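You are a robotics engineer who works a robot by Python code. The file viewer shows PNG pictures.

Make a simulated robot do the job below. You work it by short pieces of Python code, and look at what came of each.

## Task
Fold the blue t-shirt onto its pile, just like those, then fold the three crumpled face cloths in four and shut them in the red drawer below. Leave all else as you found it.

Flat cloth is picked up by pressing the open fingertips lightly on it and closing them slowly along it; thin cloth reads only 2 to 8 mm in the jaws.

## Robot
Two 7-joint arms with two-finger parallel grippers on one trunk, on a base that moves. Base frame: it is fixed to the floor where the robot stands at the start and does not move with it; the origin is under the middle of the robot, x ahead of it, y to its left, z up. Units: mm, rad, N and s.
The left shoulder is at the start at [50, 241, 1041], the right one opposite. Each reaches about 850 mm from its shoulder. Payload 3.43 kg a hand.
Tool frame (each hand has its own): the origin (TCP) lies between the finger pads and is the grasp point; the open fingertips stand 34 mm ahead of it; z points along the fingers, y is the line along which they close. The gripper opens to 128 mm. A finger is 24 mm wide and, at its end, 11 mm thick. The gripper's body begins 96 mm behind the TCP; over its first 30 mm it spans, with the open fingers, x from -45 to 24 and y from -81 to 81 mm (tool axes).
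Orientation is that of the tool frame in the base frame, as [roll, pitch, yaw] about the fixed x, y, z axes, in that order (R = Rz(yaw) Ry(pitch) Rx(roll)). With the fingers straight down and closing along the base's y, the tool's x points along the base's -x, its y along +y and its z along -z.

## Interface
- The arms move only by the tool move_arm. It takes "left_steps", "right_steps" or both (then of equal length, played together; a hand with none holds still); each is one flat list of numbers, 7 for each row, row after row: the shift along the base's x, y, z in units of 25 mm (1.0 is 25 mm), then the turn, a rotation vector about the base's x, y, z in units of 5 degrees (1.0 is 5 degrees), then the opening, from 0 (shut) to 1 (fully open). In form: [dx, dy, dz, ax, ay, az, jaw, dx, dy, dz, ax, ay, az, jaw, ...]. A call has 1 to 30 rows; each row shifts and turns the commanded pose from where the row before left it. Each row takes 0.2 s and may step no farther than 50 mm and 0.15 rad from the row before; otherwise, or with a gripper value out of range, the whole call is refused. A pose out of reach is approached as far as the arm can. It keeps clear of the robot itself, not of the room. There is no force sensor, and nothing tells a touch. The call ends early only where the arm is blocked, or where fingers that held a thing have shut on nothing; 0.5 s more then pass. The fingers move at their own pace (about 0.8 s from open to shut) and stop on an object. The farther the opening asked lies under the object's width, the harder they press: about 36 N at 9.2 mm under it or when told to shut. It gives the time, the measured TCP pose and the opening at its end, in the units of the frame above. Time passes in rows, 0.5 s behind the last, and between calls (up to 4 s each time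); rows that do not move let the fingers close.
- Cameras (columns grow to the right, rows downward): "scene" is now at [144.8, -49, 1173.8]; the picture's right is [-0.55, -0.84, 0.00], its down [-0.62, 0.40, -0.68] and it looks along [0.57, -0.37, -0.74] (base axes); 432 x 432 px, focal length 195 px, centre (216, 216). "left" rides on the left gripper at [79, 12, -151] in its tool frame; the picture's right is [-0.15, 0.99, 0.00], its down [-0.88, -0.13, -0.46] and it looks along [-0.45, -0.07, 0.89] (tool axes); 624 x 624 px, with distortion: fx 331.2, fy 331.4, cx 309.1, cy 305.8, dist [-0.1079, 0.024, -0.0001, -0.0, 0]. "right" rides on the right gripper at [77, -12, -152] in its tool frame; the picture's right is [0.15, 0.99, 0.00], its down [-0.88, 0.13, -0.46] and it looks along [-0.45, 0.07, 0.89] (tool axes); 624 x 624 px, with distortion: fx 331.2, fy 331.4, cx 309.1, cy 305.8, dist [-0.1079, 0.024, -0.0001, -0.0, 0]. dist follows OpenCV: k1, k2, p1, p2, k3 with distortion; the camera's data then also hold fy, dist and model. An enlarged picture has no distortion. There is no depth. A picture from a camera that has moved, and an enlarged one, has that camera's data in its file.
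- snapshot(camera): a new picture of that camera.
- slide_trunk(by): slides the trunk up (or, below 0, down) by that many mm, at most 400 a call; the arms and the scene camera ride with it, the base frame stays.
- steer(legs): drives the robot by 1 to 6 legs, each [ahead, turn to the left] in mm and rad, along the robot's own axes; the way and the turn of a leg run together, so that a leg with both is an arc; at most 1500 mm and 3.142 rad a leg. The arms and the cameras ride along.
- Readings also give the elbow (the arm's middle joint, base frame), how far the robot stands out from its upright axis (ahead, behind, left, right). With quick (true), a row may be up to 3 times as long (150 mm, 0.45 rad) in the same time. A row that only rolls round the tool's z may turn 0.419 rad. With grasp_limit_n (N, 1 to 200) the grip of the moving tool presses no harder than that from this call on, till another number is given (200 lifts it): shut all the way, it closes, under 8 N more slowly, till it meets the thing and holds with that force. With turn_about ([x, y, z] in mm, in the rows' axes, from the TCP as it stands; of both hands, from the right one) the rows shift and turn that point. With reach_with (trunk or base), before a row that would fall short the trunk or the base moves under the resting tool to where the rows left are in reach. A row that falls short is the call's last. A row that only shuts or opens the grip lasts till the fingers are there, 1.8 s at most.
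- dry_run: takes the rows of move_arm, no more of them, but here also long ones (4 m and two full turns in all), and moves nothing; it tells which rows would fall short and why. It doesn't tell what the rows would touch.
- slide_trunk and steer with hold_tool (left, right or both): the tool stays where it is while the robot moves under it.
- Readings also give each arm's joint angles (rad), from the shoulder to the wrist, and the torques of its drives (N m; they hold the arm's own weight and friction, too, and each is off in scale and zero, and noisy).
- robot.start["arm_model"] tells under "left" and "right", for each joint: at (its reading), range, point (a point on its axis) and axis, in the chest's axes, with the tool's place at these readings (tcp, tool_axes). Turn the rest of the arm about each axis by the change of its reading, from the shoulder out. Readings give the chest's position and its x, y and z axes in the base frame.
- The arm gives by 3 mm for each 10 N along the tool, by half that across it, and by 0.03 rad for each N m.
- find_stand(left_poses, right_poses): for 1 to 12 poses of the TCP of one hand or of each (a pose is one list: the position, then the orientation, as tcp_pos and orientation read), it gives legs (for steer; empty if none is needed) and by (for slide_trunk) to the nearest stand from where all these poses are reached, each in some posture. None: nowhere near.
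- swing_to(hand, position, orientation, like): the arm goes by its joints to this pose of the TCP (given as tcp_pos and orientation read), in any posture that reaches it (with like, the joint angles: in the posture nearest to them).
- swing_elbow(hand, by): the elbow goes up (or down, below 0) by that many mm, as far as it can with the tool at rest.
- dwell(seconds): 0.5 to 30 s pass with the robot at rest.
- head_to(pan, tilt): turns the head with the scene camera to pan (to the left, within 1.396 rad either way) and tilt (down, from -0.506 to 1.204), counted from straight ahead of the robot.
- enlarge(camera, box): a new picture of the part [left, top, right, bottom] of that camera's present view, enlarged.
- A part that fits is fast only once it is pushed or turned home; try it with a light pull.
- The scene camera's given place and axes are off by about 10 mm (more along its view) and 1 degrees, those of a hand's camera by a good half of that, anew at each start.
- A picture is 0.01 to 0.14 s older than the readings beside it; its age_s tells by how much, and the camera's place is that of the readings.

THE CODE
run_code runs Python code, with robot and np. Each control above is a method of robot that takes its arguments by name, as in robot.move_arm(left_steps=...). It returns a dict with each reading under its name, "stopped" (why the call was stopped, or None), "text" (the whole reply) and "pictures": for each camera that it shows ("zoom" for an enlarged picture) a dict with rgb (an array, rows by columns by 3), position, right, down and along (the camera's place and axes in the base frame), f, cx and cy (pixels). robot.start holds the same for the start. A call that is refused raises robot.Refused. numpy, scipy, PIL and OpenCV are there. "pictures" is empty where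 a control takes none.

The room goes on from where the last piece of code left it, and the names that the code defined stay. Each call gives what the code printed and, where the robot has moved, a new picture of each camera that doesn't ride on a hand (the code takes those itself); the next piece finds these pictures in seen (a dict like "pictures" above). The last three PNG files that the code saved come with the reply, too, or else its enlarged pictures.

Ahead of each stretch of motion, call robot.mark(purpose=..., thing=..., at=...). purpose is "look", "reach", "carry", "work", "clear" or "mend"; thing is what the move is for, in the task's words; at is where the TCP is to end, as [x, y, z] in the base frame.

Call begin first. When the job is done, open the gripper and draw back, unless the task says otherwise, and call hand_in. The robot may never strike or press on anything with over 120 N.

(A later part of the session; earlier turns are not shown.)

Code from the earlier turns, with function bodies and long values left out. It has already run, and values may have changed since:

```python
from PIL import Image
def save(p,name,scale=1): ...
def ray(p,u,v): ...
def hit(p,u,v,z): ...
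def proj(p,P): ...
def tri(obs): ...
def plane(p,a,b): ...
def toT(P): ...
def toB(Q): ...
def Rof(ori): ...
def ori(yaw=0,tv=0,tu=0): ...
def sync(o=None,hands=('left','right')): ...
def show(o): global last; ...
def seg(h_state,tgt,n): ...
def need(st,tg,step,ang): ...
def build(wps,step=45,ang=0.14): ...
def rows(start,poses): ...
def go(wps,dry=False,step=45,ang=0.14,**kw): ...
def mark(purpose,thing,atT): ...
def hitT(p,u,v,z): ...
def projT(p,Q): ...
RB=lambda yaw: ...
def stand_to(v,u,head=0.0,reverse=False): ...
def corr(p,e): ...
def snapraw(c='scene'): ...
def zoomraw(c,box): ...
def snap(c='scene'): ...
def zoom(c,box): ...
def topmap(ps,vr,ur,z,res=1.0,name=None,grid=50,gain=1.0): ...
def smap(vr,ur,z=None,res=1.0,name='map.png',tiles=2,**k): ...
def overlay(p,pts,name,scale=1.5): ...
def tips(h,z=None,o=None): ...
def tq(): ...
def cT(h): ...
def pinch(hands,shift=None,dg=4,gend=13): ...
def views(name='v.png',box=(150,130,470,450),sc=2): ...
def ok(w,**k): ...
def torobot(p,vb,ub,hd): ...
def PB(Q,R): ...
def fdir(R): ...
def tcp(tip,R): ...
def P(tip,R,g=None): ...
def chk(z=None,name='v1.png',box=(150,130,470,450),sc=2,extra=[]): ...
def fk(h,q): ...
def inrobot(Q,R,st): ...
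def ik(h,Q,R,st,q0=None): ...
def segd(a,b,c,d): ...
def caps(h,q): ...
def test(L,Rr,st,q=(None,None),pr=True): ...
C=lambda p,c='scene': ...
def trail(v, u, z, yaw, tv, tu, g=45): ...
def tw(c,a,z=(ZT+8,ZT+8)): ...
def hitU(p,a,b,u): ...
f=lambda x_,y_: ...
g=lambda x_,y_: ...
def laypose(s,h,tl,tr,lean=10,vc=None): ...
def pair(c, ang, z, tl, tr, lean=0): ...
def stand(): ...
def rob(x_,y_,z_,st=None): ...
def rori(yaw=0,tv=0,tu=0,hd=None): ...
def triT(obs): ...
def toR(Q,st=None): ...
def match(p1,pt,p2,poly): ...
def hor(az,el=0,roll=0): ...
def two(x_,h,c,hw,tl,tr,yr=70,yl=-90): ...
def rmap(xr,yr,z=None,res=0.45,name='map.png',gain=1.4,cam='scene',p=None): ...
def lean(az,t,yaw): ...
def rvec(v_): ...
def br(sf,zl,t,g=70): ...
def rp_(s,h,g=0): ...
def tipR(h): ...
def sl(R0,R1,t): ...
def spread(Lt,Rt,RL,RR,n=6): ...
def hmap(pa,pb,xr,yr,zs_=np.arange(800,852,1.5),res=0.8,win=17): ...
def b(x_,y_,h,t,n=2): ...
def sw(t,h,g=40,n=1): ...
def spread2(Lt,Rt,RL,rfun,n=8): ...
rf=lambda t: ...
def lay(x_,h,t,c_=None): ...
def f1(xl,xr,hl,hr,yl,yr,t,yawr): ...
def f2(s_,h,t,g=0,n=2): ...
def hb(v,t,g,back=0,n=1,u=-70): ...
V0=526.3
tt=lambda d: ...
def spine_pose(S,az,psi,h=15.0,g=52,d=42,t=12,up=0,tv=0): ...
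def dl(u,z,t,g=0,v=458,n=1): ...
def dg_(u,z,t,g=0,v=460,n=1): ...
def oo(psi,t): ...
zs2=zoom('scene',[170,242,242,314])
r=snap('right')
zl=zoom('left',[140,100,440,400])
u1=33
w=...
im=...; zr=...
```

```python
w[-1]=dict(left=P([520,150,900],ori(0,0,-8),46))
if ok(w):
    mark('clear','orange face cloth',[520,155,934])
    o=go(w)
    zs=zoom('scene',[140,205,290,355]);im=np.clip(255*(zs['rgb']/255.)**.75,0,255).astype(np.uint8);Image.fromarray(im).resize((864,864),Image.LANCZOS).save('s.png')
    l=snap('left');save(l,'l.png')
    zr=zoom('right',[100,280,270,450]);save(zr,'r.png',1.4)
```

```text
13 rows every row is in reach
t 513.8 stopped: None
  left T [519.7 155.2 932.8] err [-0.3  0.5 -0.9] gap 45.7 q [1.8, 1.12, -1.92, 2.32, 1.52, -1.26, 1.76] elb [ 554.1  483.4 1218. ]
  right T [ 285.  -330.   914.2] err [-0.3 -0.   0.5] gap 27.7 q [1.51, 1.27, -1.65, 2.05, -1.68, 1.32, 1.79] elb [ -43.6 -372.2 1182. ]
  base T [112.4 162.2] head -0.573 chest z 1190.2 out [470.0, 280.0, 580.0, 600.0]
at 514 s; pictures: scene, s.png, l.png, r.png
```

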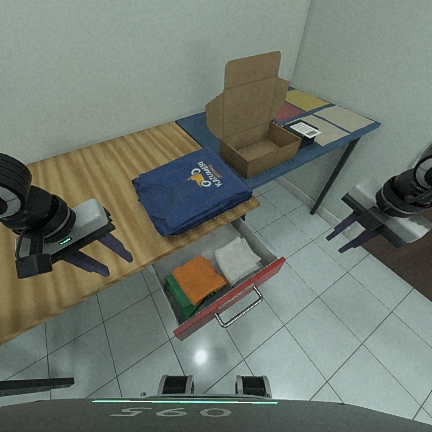

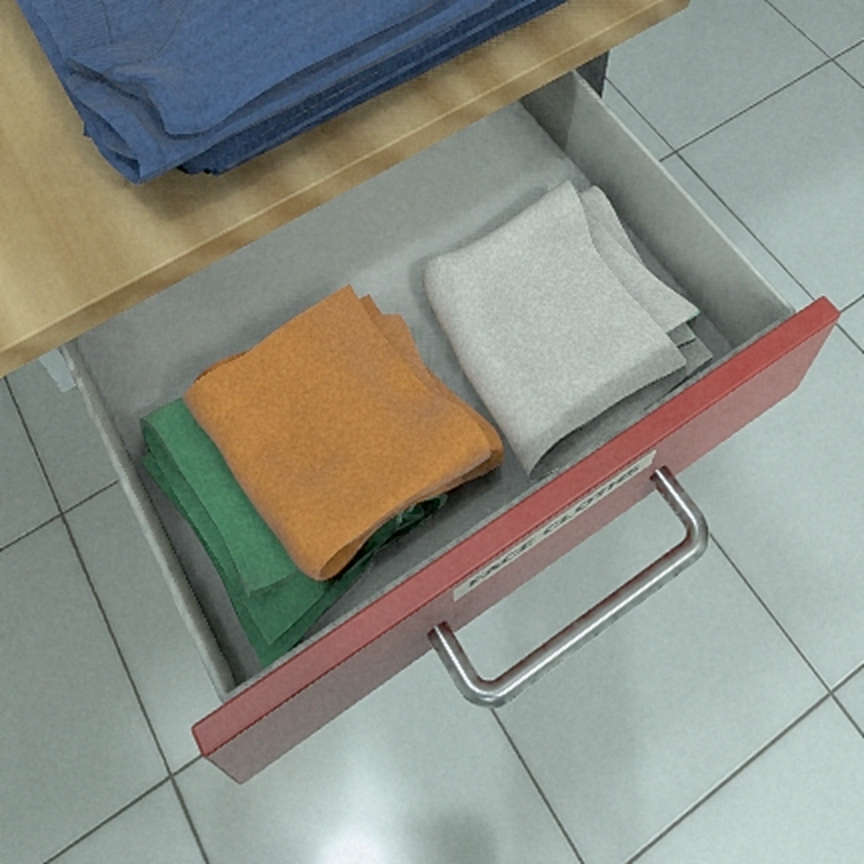

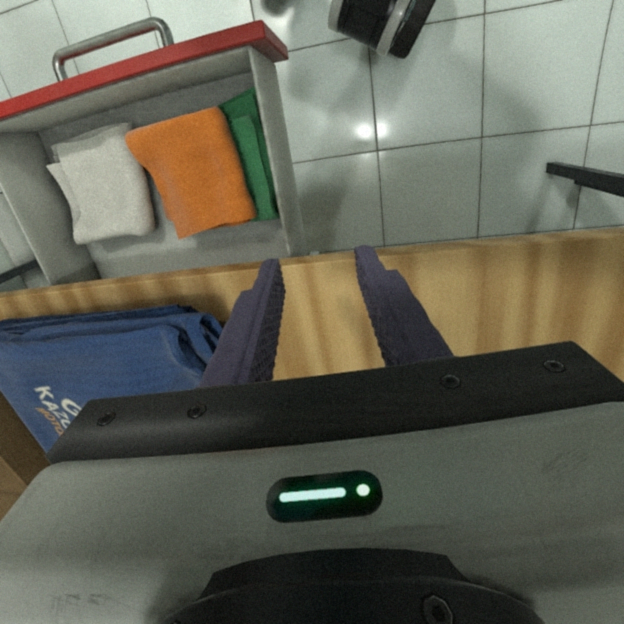

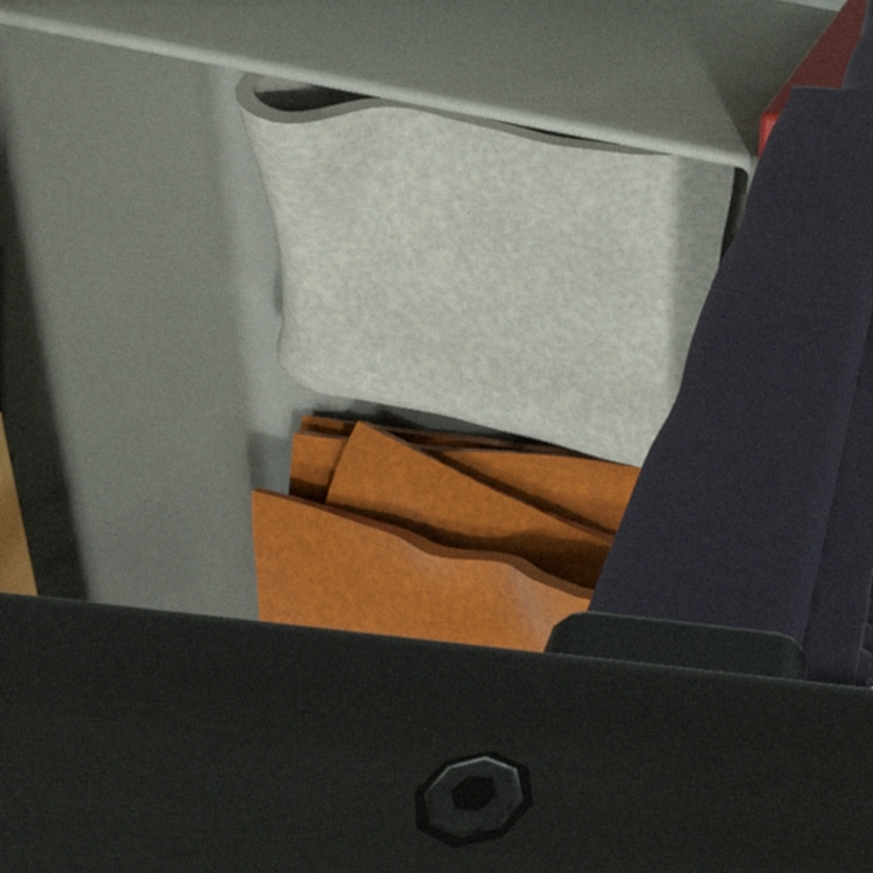

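```python
print('top corner',*triT([(zs,349/2,286/2),(l,180,238),(zr,253/1.4,490/1.4)]))
print('3rd corner',*triT([(zs,401/2,315/2),(zr,358/1.4,422/1.4)]))
print('2nd corner',*triT([(zs,368/2,295/2),(zr,295/1.4,433/1.4)]))
zl=zoom('left',[30,0,300,270]);save(zl,'l.png',1.4)
print('loop',*triT([(zs,490/2,447/2),(l,127,133)]))
print('spine near',*triT([(zs,318/2,577/2),(l,218,108)]))
print('spine far',*triT([(zs,186/2,392/2),(l,256,219)]))
print('handle L',hitT(zs,490/2,699/2,713),'R',hitT(zs,703/2,546/2,713))
print('handle L',hitT(l,160,21,713),'R',hitT(l,57,55,713))
```

```text
top corner [533.8 -54.8 711.3] [0.6, 1.0, 0.6]
3rd corner [508.4 -75.5 694.4] [0.1, 0.1]
2nd corner [530.4 -65.4 694.5] [0.2, 0.2]
loop [403.6 -68.  728. ] [0.2, 0.2]
spine near [399.7  39.2 716. ] [0.2, 0.2]
spine far [521.6  55.  720.5] [1.1, 1.1]
handle L [308.5  -3.6 713. ] R [ 306.6 -134.4  713. ]
handle L [309.5  -1.7 713. ] R [ 308.8 -133.7  713. ]
at 514 s; pictures: l.png
```

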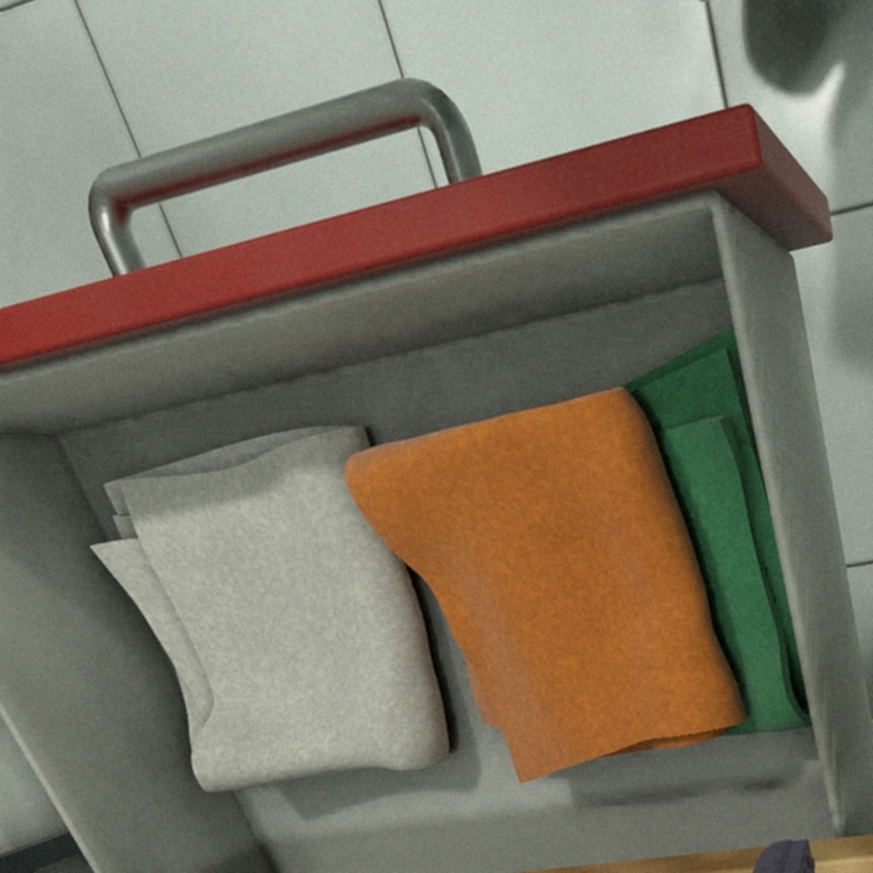

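```python
Vb=308.4
w=[dict(right=P([300,-150,835],ori(90,8),30)),hb(Vb,8,30,62,2),hb(Vb,8,30,0,3),hb(Vb,8,0,0,2)]
w2=[hb(V0-d,tt(d),0) for d in (214,206,192,172,148,122,96,72,50,32,18,8,3)]
if ok(w+w2):
    mark('reach','red drawer',[306,-70,730])
    o=go(w)
    if o['right_finger_gap']>9:
        mark('work','red drawer',[519,-70,728])
        o=go(w2);print(o['right_joint torques'])
        zr=zoom('right',[130,100,430,400]);save(zr,'r.png',1.4)
        l=snap('left');save(l,'l.png')
```

```text
26 rows every row is in reach
t 517.3 stopped: None
  left T [519.8 155.7 932.2] err [-0.2  0.9 -1.5] gap 45.7 q [1.79, 1.12, -1.92, 2.32, 1.51, -1.26, 1.76] elb [ 554.5  482.5 1218. ]
  right T [306.3 -70.8 730.3] err [ 0.2 -0.8  0.5] gap 11.8 q [1.07, 0.57, -1.91, 2.09, -2.4, 1.25, 2.73] elb [ 135.6 -322.7 1055. ]
  base T [112.4 162.1] head -0.573 chest z 1190.6 out [400.0, 280.0, 570.0, 460.0]
t 520.3 stopped: None
  left T [519.2 155.7 932.6] err [-0.8  1.  -1.1] gap 45.7 q [1.79, 1.11, -1.92, 2.32, 1.51, -1.26, 1.77] elb [ 554.5  482.5 1219. ]
  right T [510.3 -69.9 728.2] err [-5.9  0.1 -0.2] gap 11.8 q [1.1, 0.26, -1.79, 1.53, -2.4, 0.98, 2.55] elb [ 213.2 -265.6 1050. ]
  base T [112.4 162.2] head -0.573 chest z 1191.7 out [490.0, 280.0, 570.0, 370.0]
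[16.2, -3.08, 9.18, 0.65, -1.62, -1.31, 0.3]
at 520 s; pictures: scene, r.png, l.png
```

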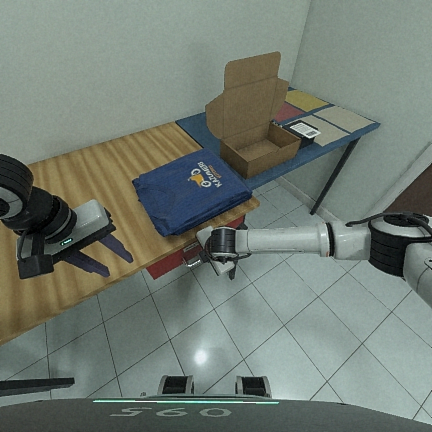

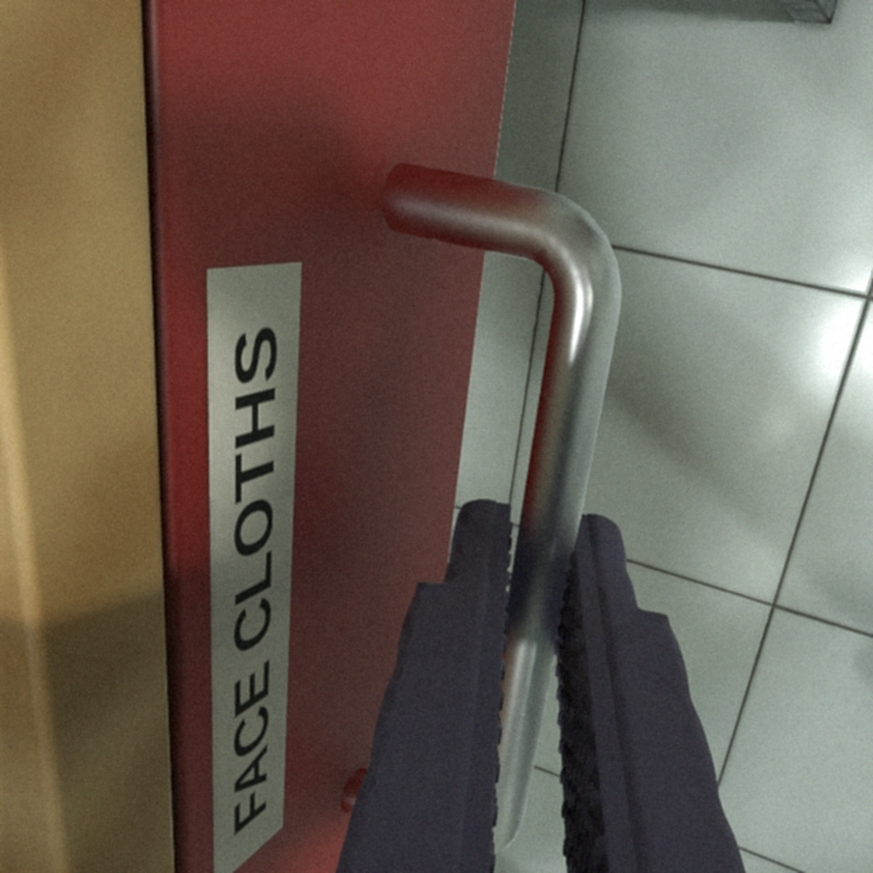

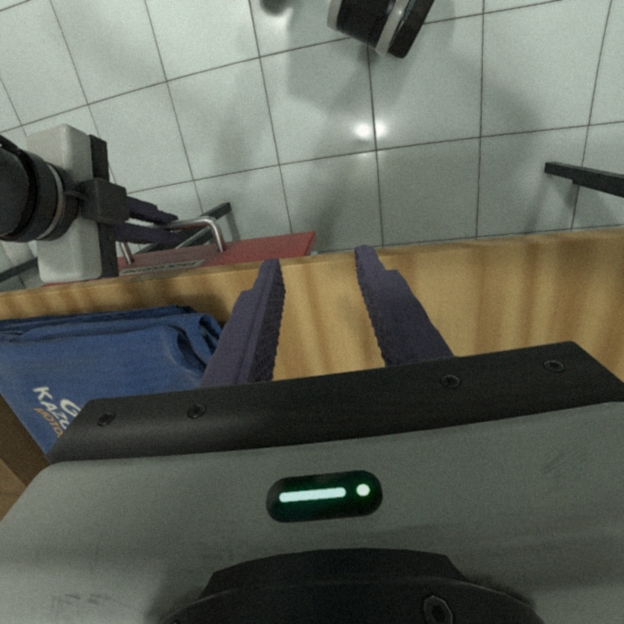

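```python
o=go([hb(V0+d,25,0) for d in (1,5,9,12)]);print(o['right_joint torques'])
```

```text
t 521.2 stopped: None
  left T [518.2 155.5 933.2] err [-1.8  0.8 -0.5] gap 45.7 q [1.79, 1.11, -1.92, 2.31, 1.51, -1.26, 1.77] elb [ 554.5  482.5 1219. ]
  right T [519.4 -69.8 728.2] err [-11.7   0.2  -0.2] gap 11.8 q [1.1, 0.24, -1.78, 1.49, -2.37, 0.97, 2.53] elb [ 218.4 -260.  1050. ]
  base T [112.2 162.1] head -0.573 chest z 1191.8 out [500.0, 280.0, 570.0, 360.0]
[19.11, -5.44, 11.91, -1.18, -2.96, -2.9, 0.29]
at 521 s; pictures: scene
```

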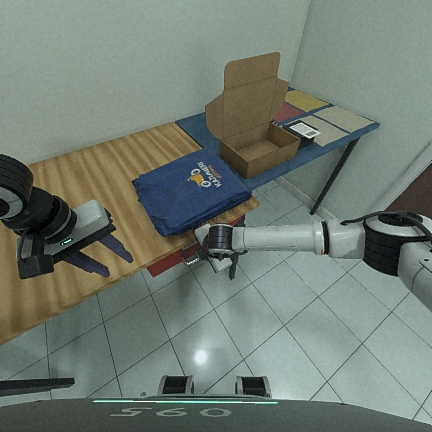

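```python
M=Rof(o['right_orientation']).as_matrix();print('bar',toT(np.array(o['right_tcp_pos'])+17*M[:,2]))
zr=zoom('right',[130,100,430,400]);zl=zoom('left',[110,180,330,400]);zs=zoom('scene',[140,195,250,305])
Image.fromarray(overlay(zr,[[565.5,-138.3,711.8],[564.9,-127.8,745]],None,1.4)).save('r.png')
Image.fromarray(overlay(zl,[[564.4,1.6,713.1],[564.9,114.6,675]],None,1.4)).save('l.png')
Image.fromarray(overlay(zs,[[564.4,1.6,713.1],[564.9,114.6,675]],None,2)).save('s.png')
```

```text
bar [526.2 -69.7 712.6]
at 521 s; pictures: r.png, l.png, s.png
```

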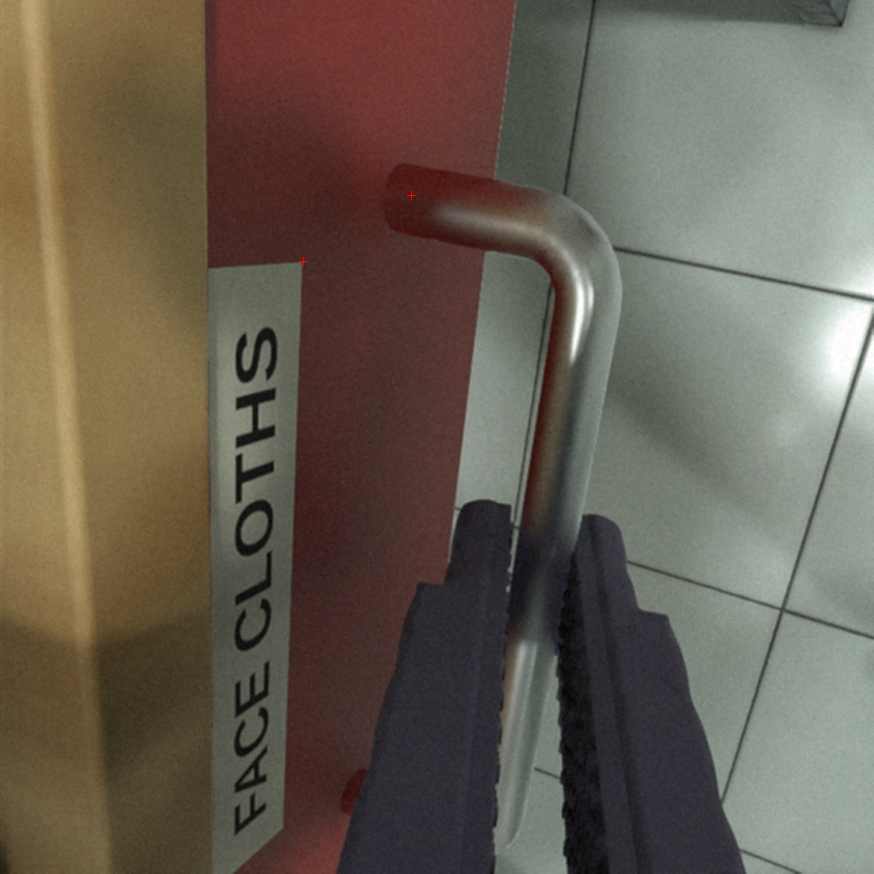

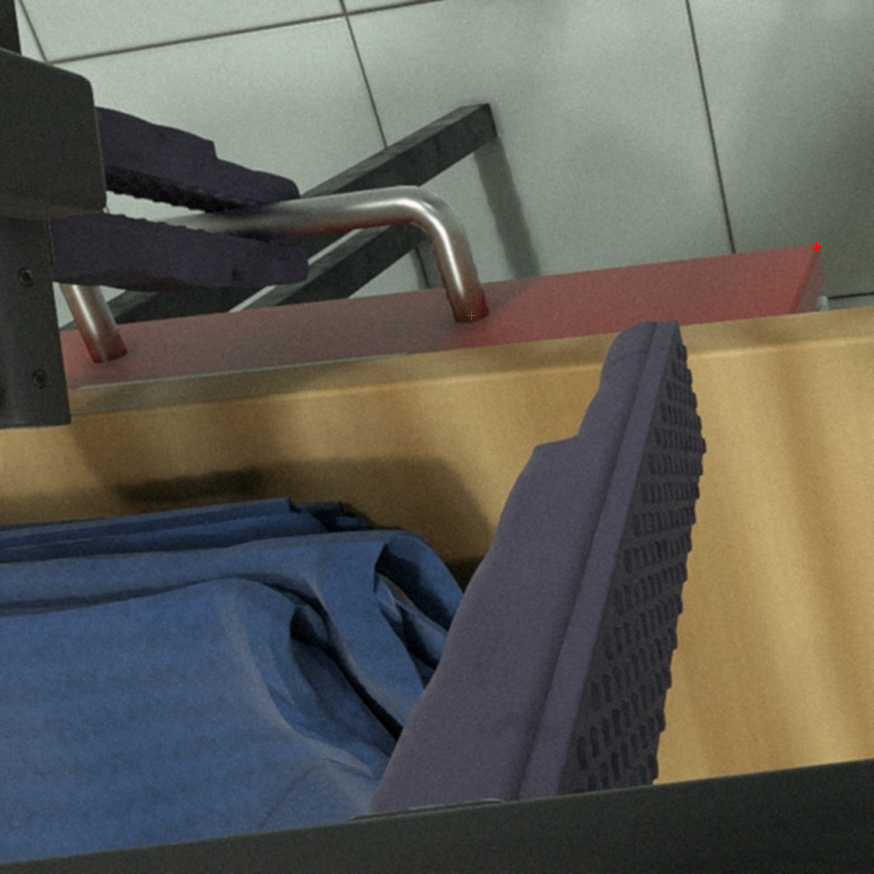

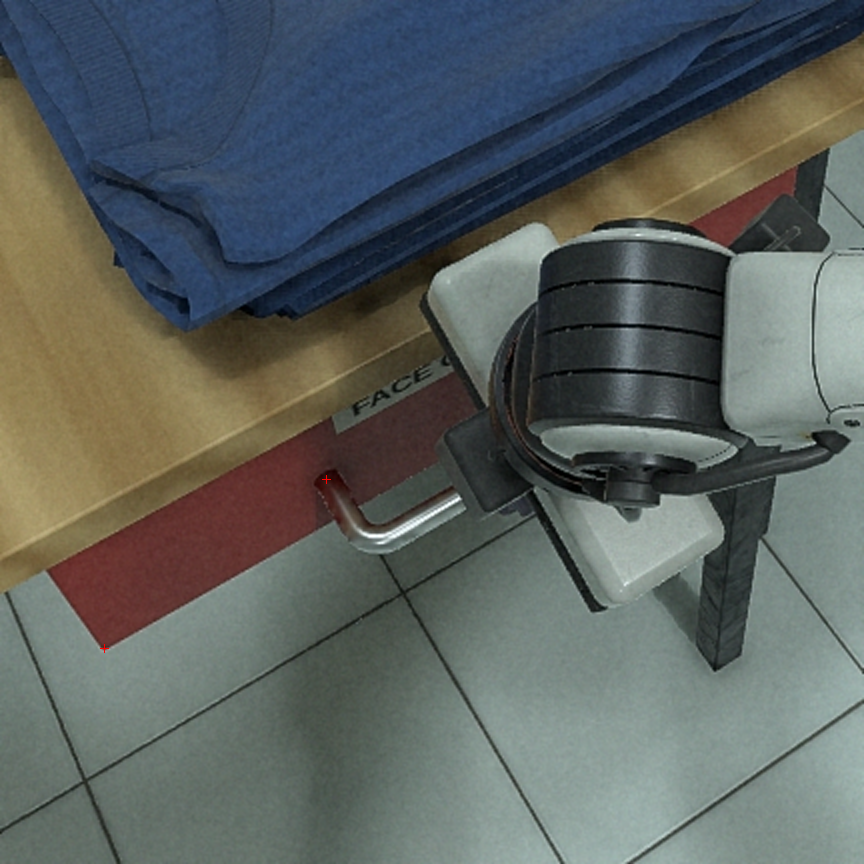

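```python
w=[hb(V0+1,25,0,n=2),hb(V0,25,28,n=2),hb(V0,25,28,55,2),hb(V0,25,40,115),dict(right=P([400,-220,890],ori(90,16),100),left=P([520,190,930],ori(0,0,-4),100))]
if ok(w):
    mark('clear','red drawer',[391,-220,923])
    o=go(w)
    s=snap('scene');save(s,'s.png',2)
    zs=zoom('scene',[120,130,280,290]);Image.fromarray(overlay(zs,[[564.4,1.6,713.1],[564.9,114.6,675],[565.5,-138.3,711.8]],None,2)).save('z.png')
```

```text
13 rows every row is in reach
t 524.8 stopped: None
  left T [520.  193.  962.6] err [ 0.   0.7 -1.3] gap 100.4 q [1.88, 1.21, -1.88, 2.36, 1.62, -1.41, 1.7] elb [ 538.8  508.4 1224. ]
  right T [ 390.6 -219.7  923.1] err [-0.   0.3  0.4] gap 99.6 q [1.48, 0.91, -1.62, 2.08, -1.84, 1.26, 2.21] elb [  67.7 -374.5 1173. ]
  base T [112.4 162.1] head -0.573 chest z 1191.5 out [510.0, 280.0, 590.0, 530.0]
at 525 s; pictures: scene, s.png, z.png
```

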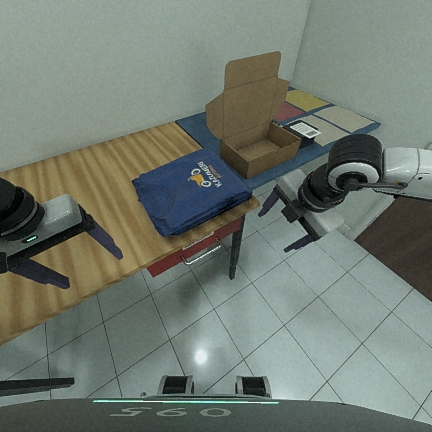

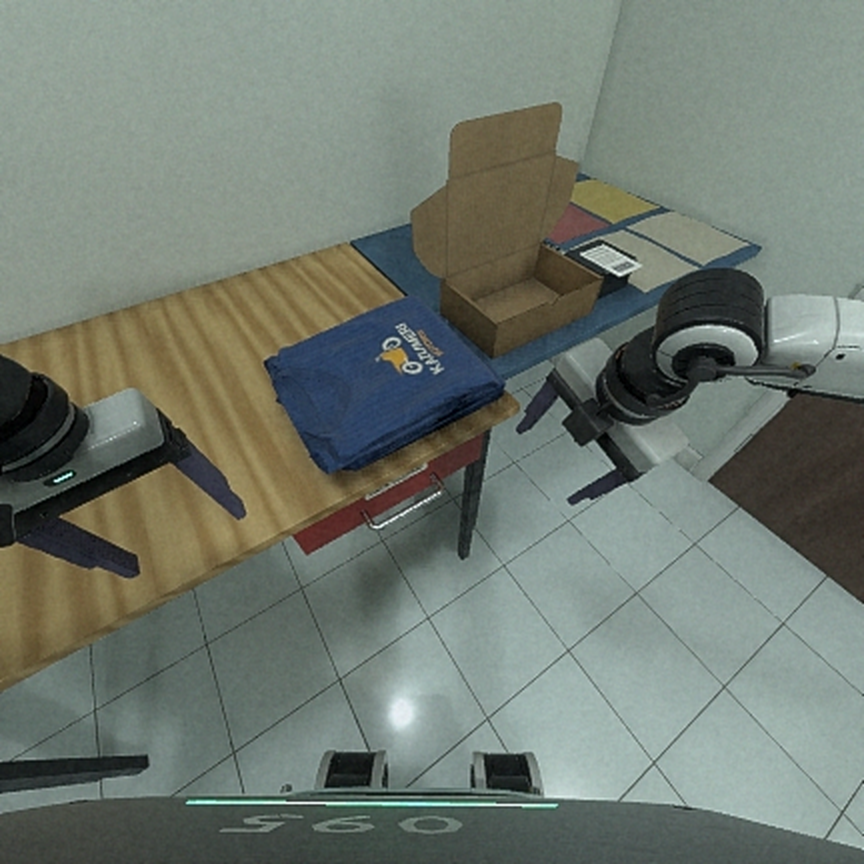

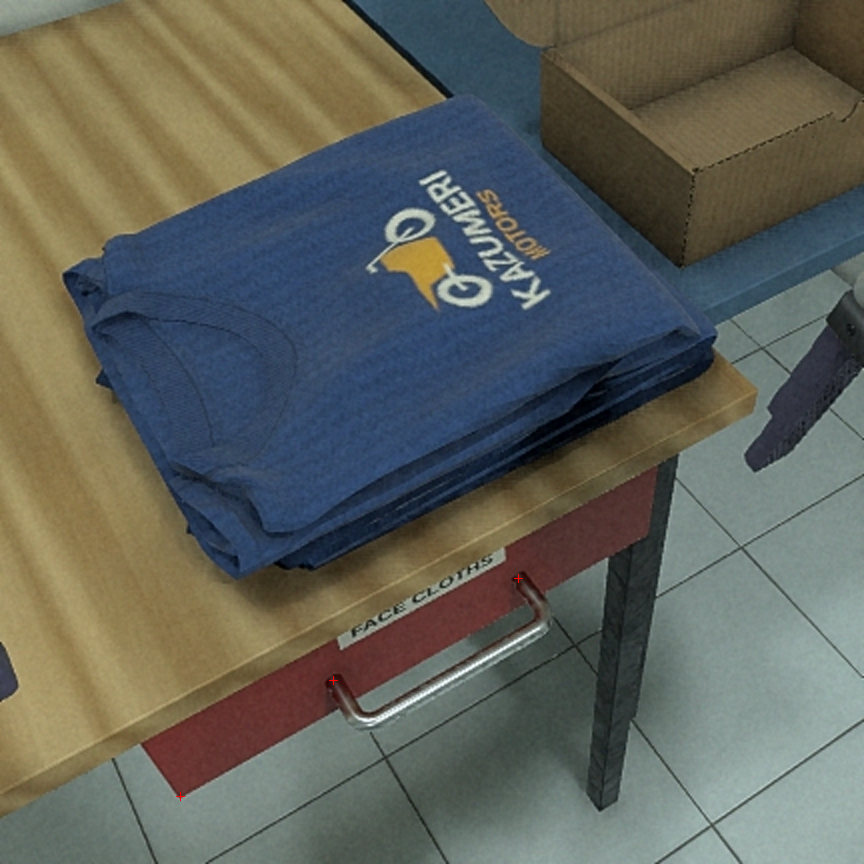

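Request:
hand_in()

```text
Handed in.
```

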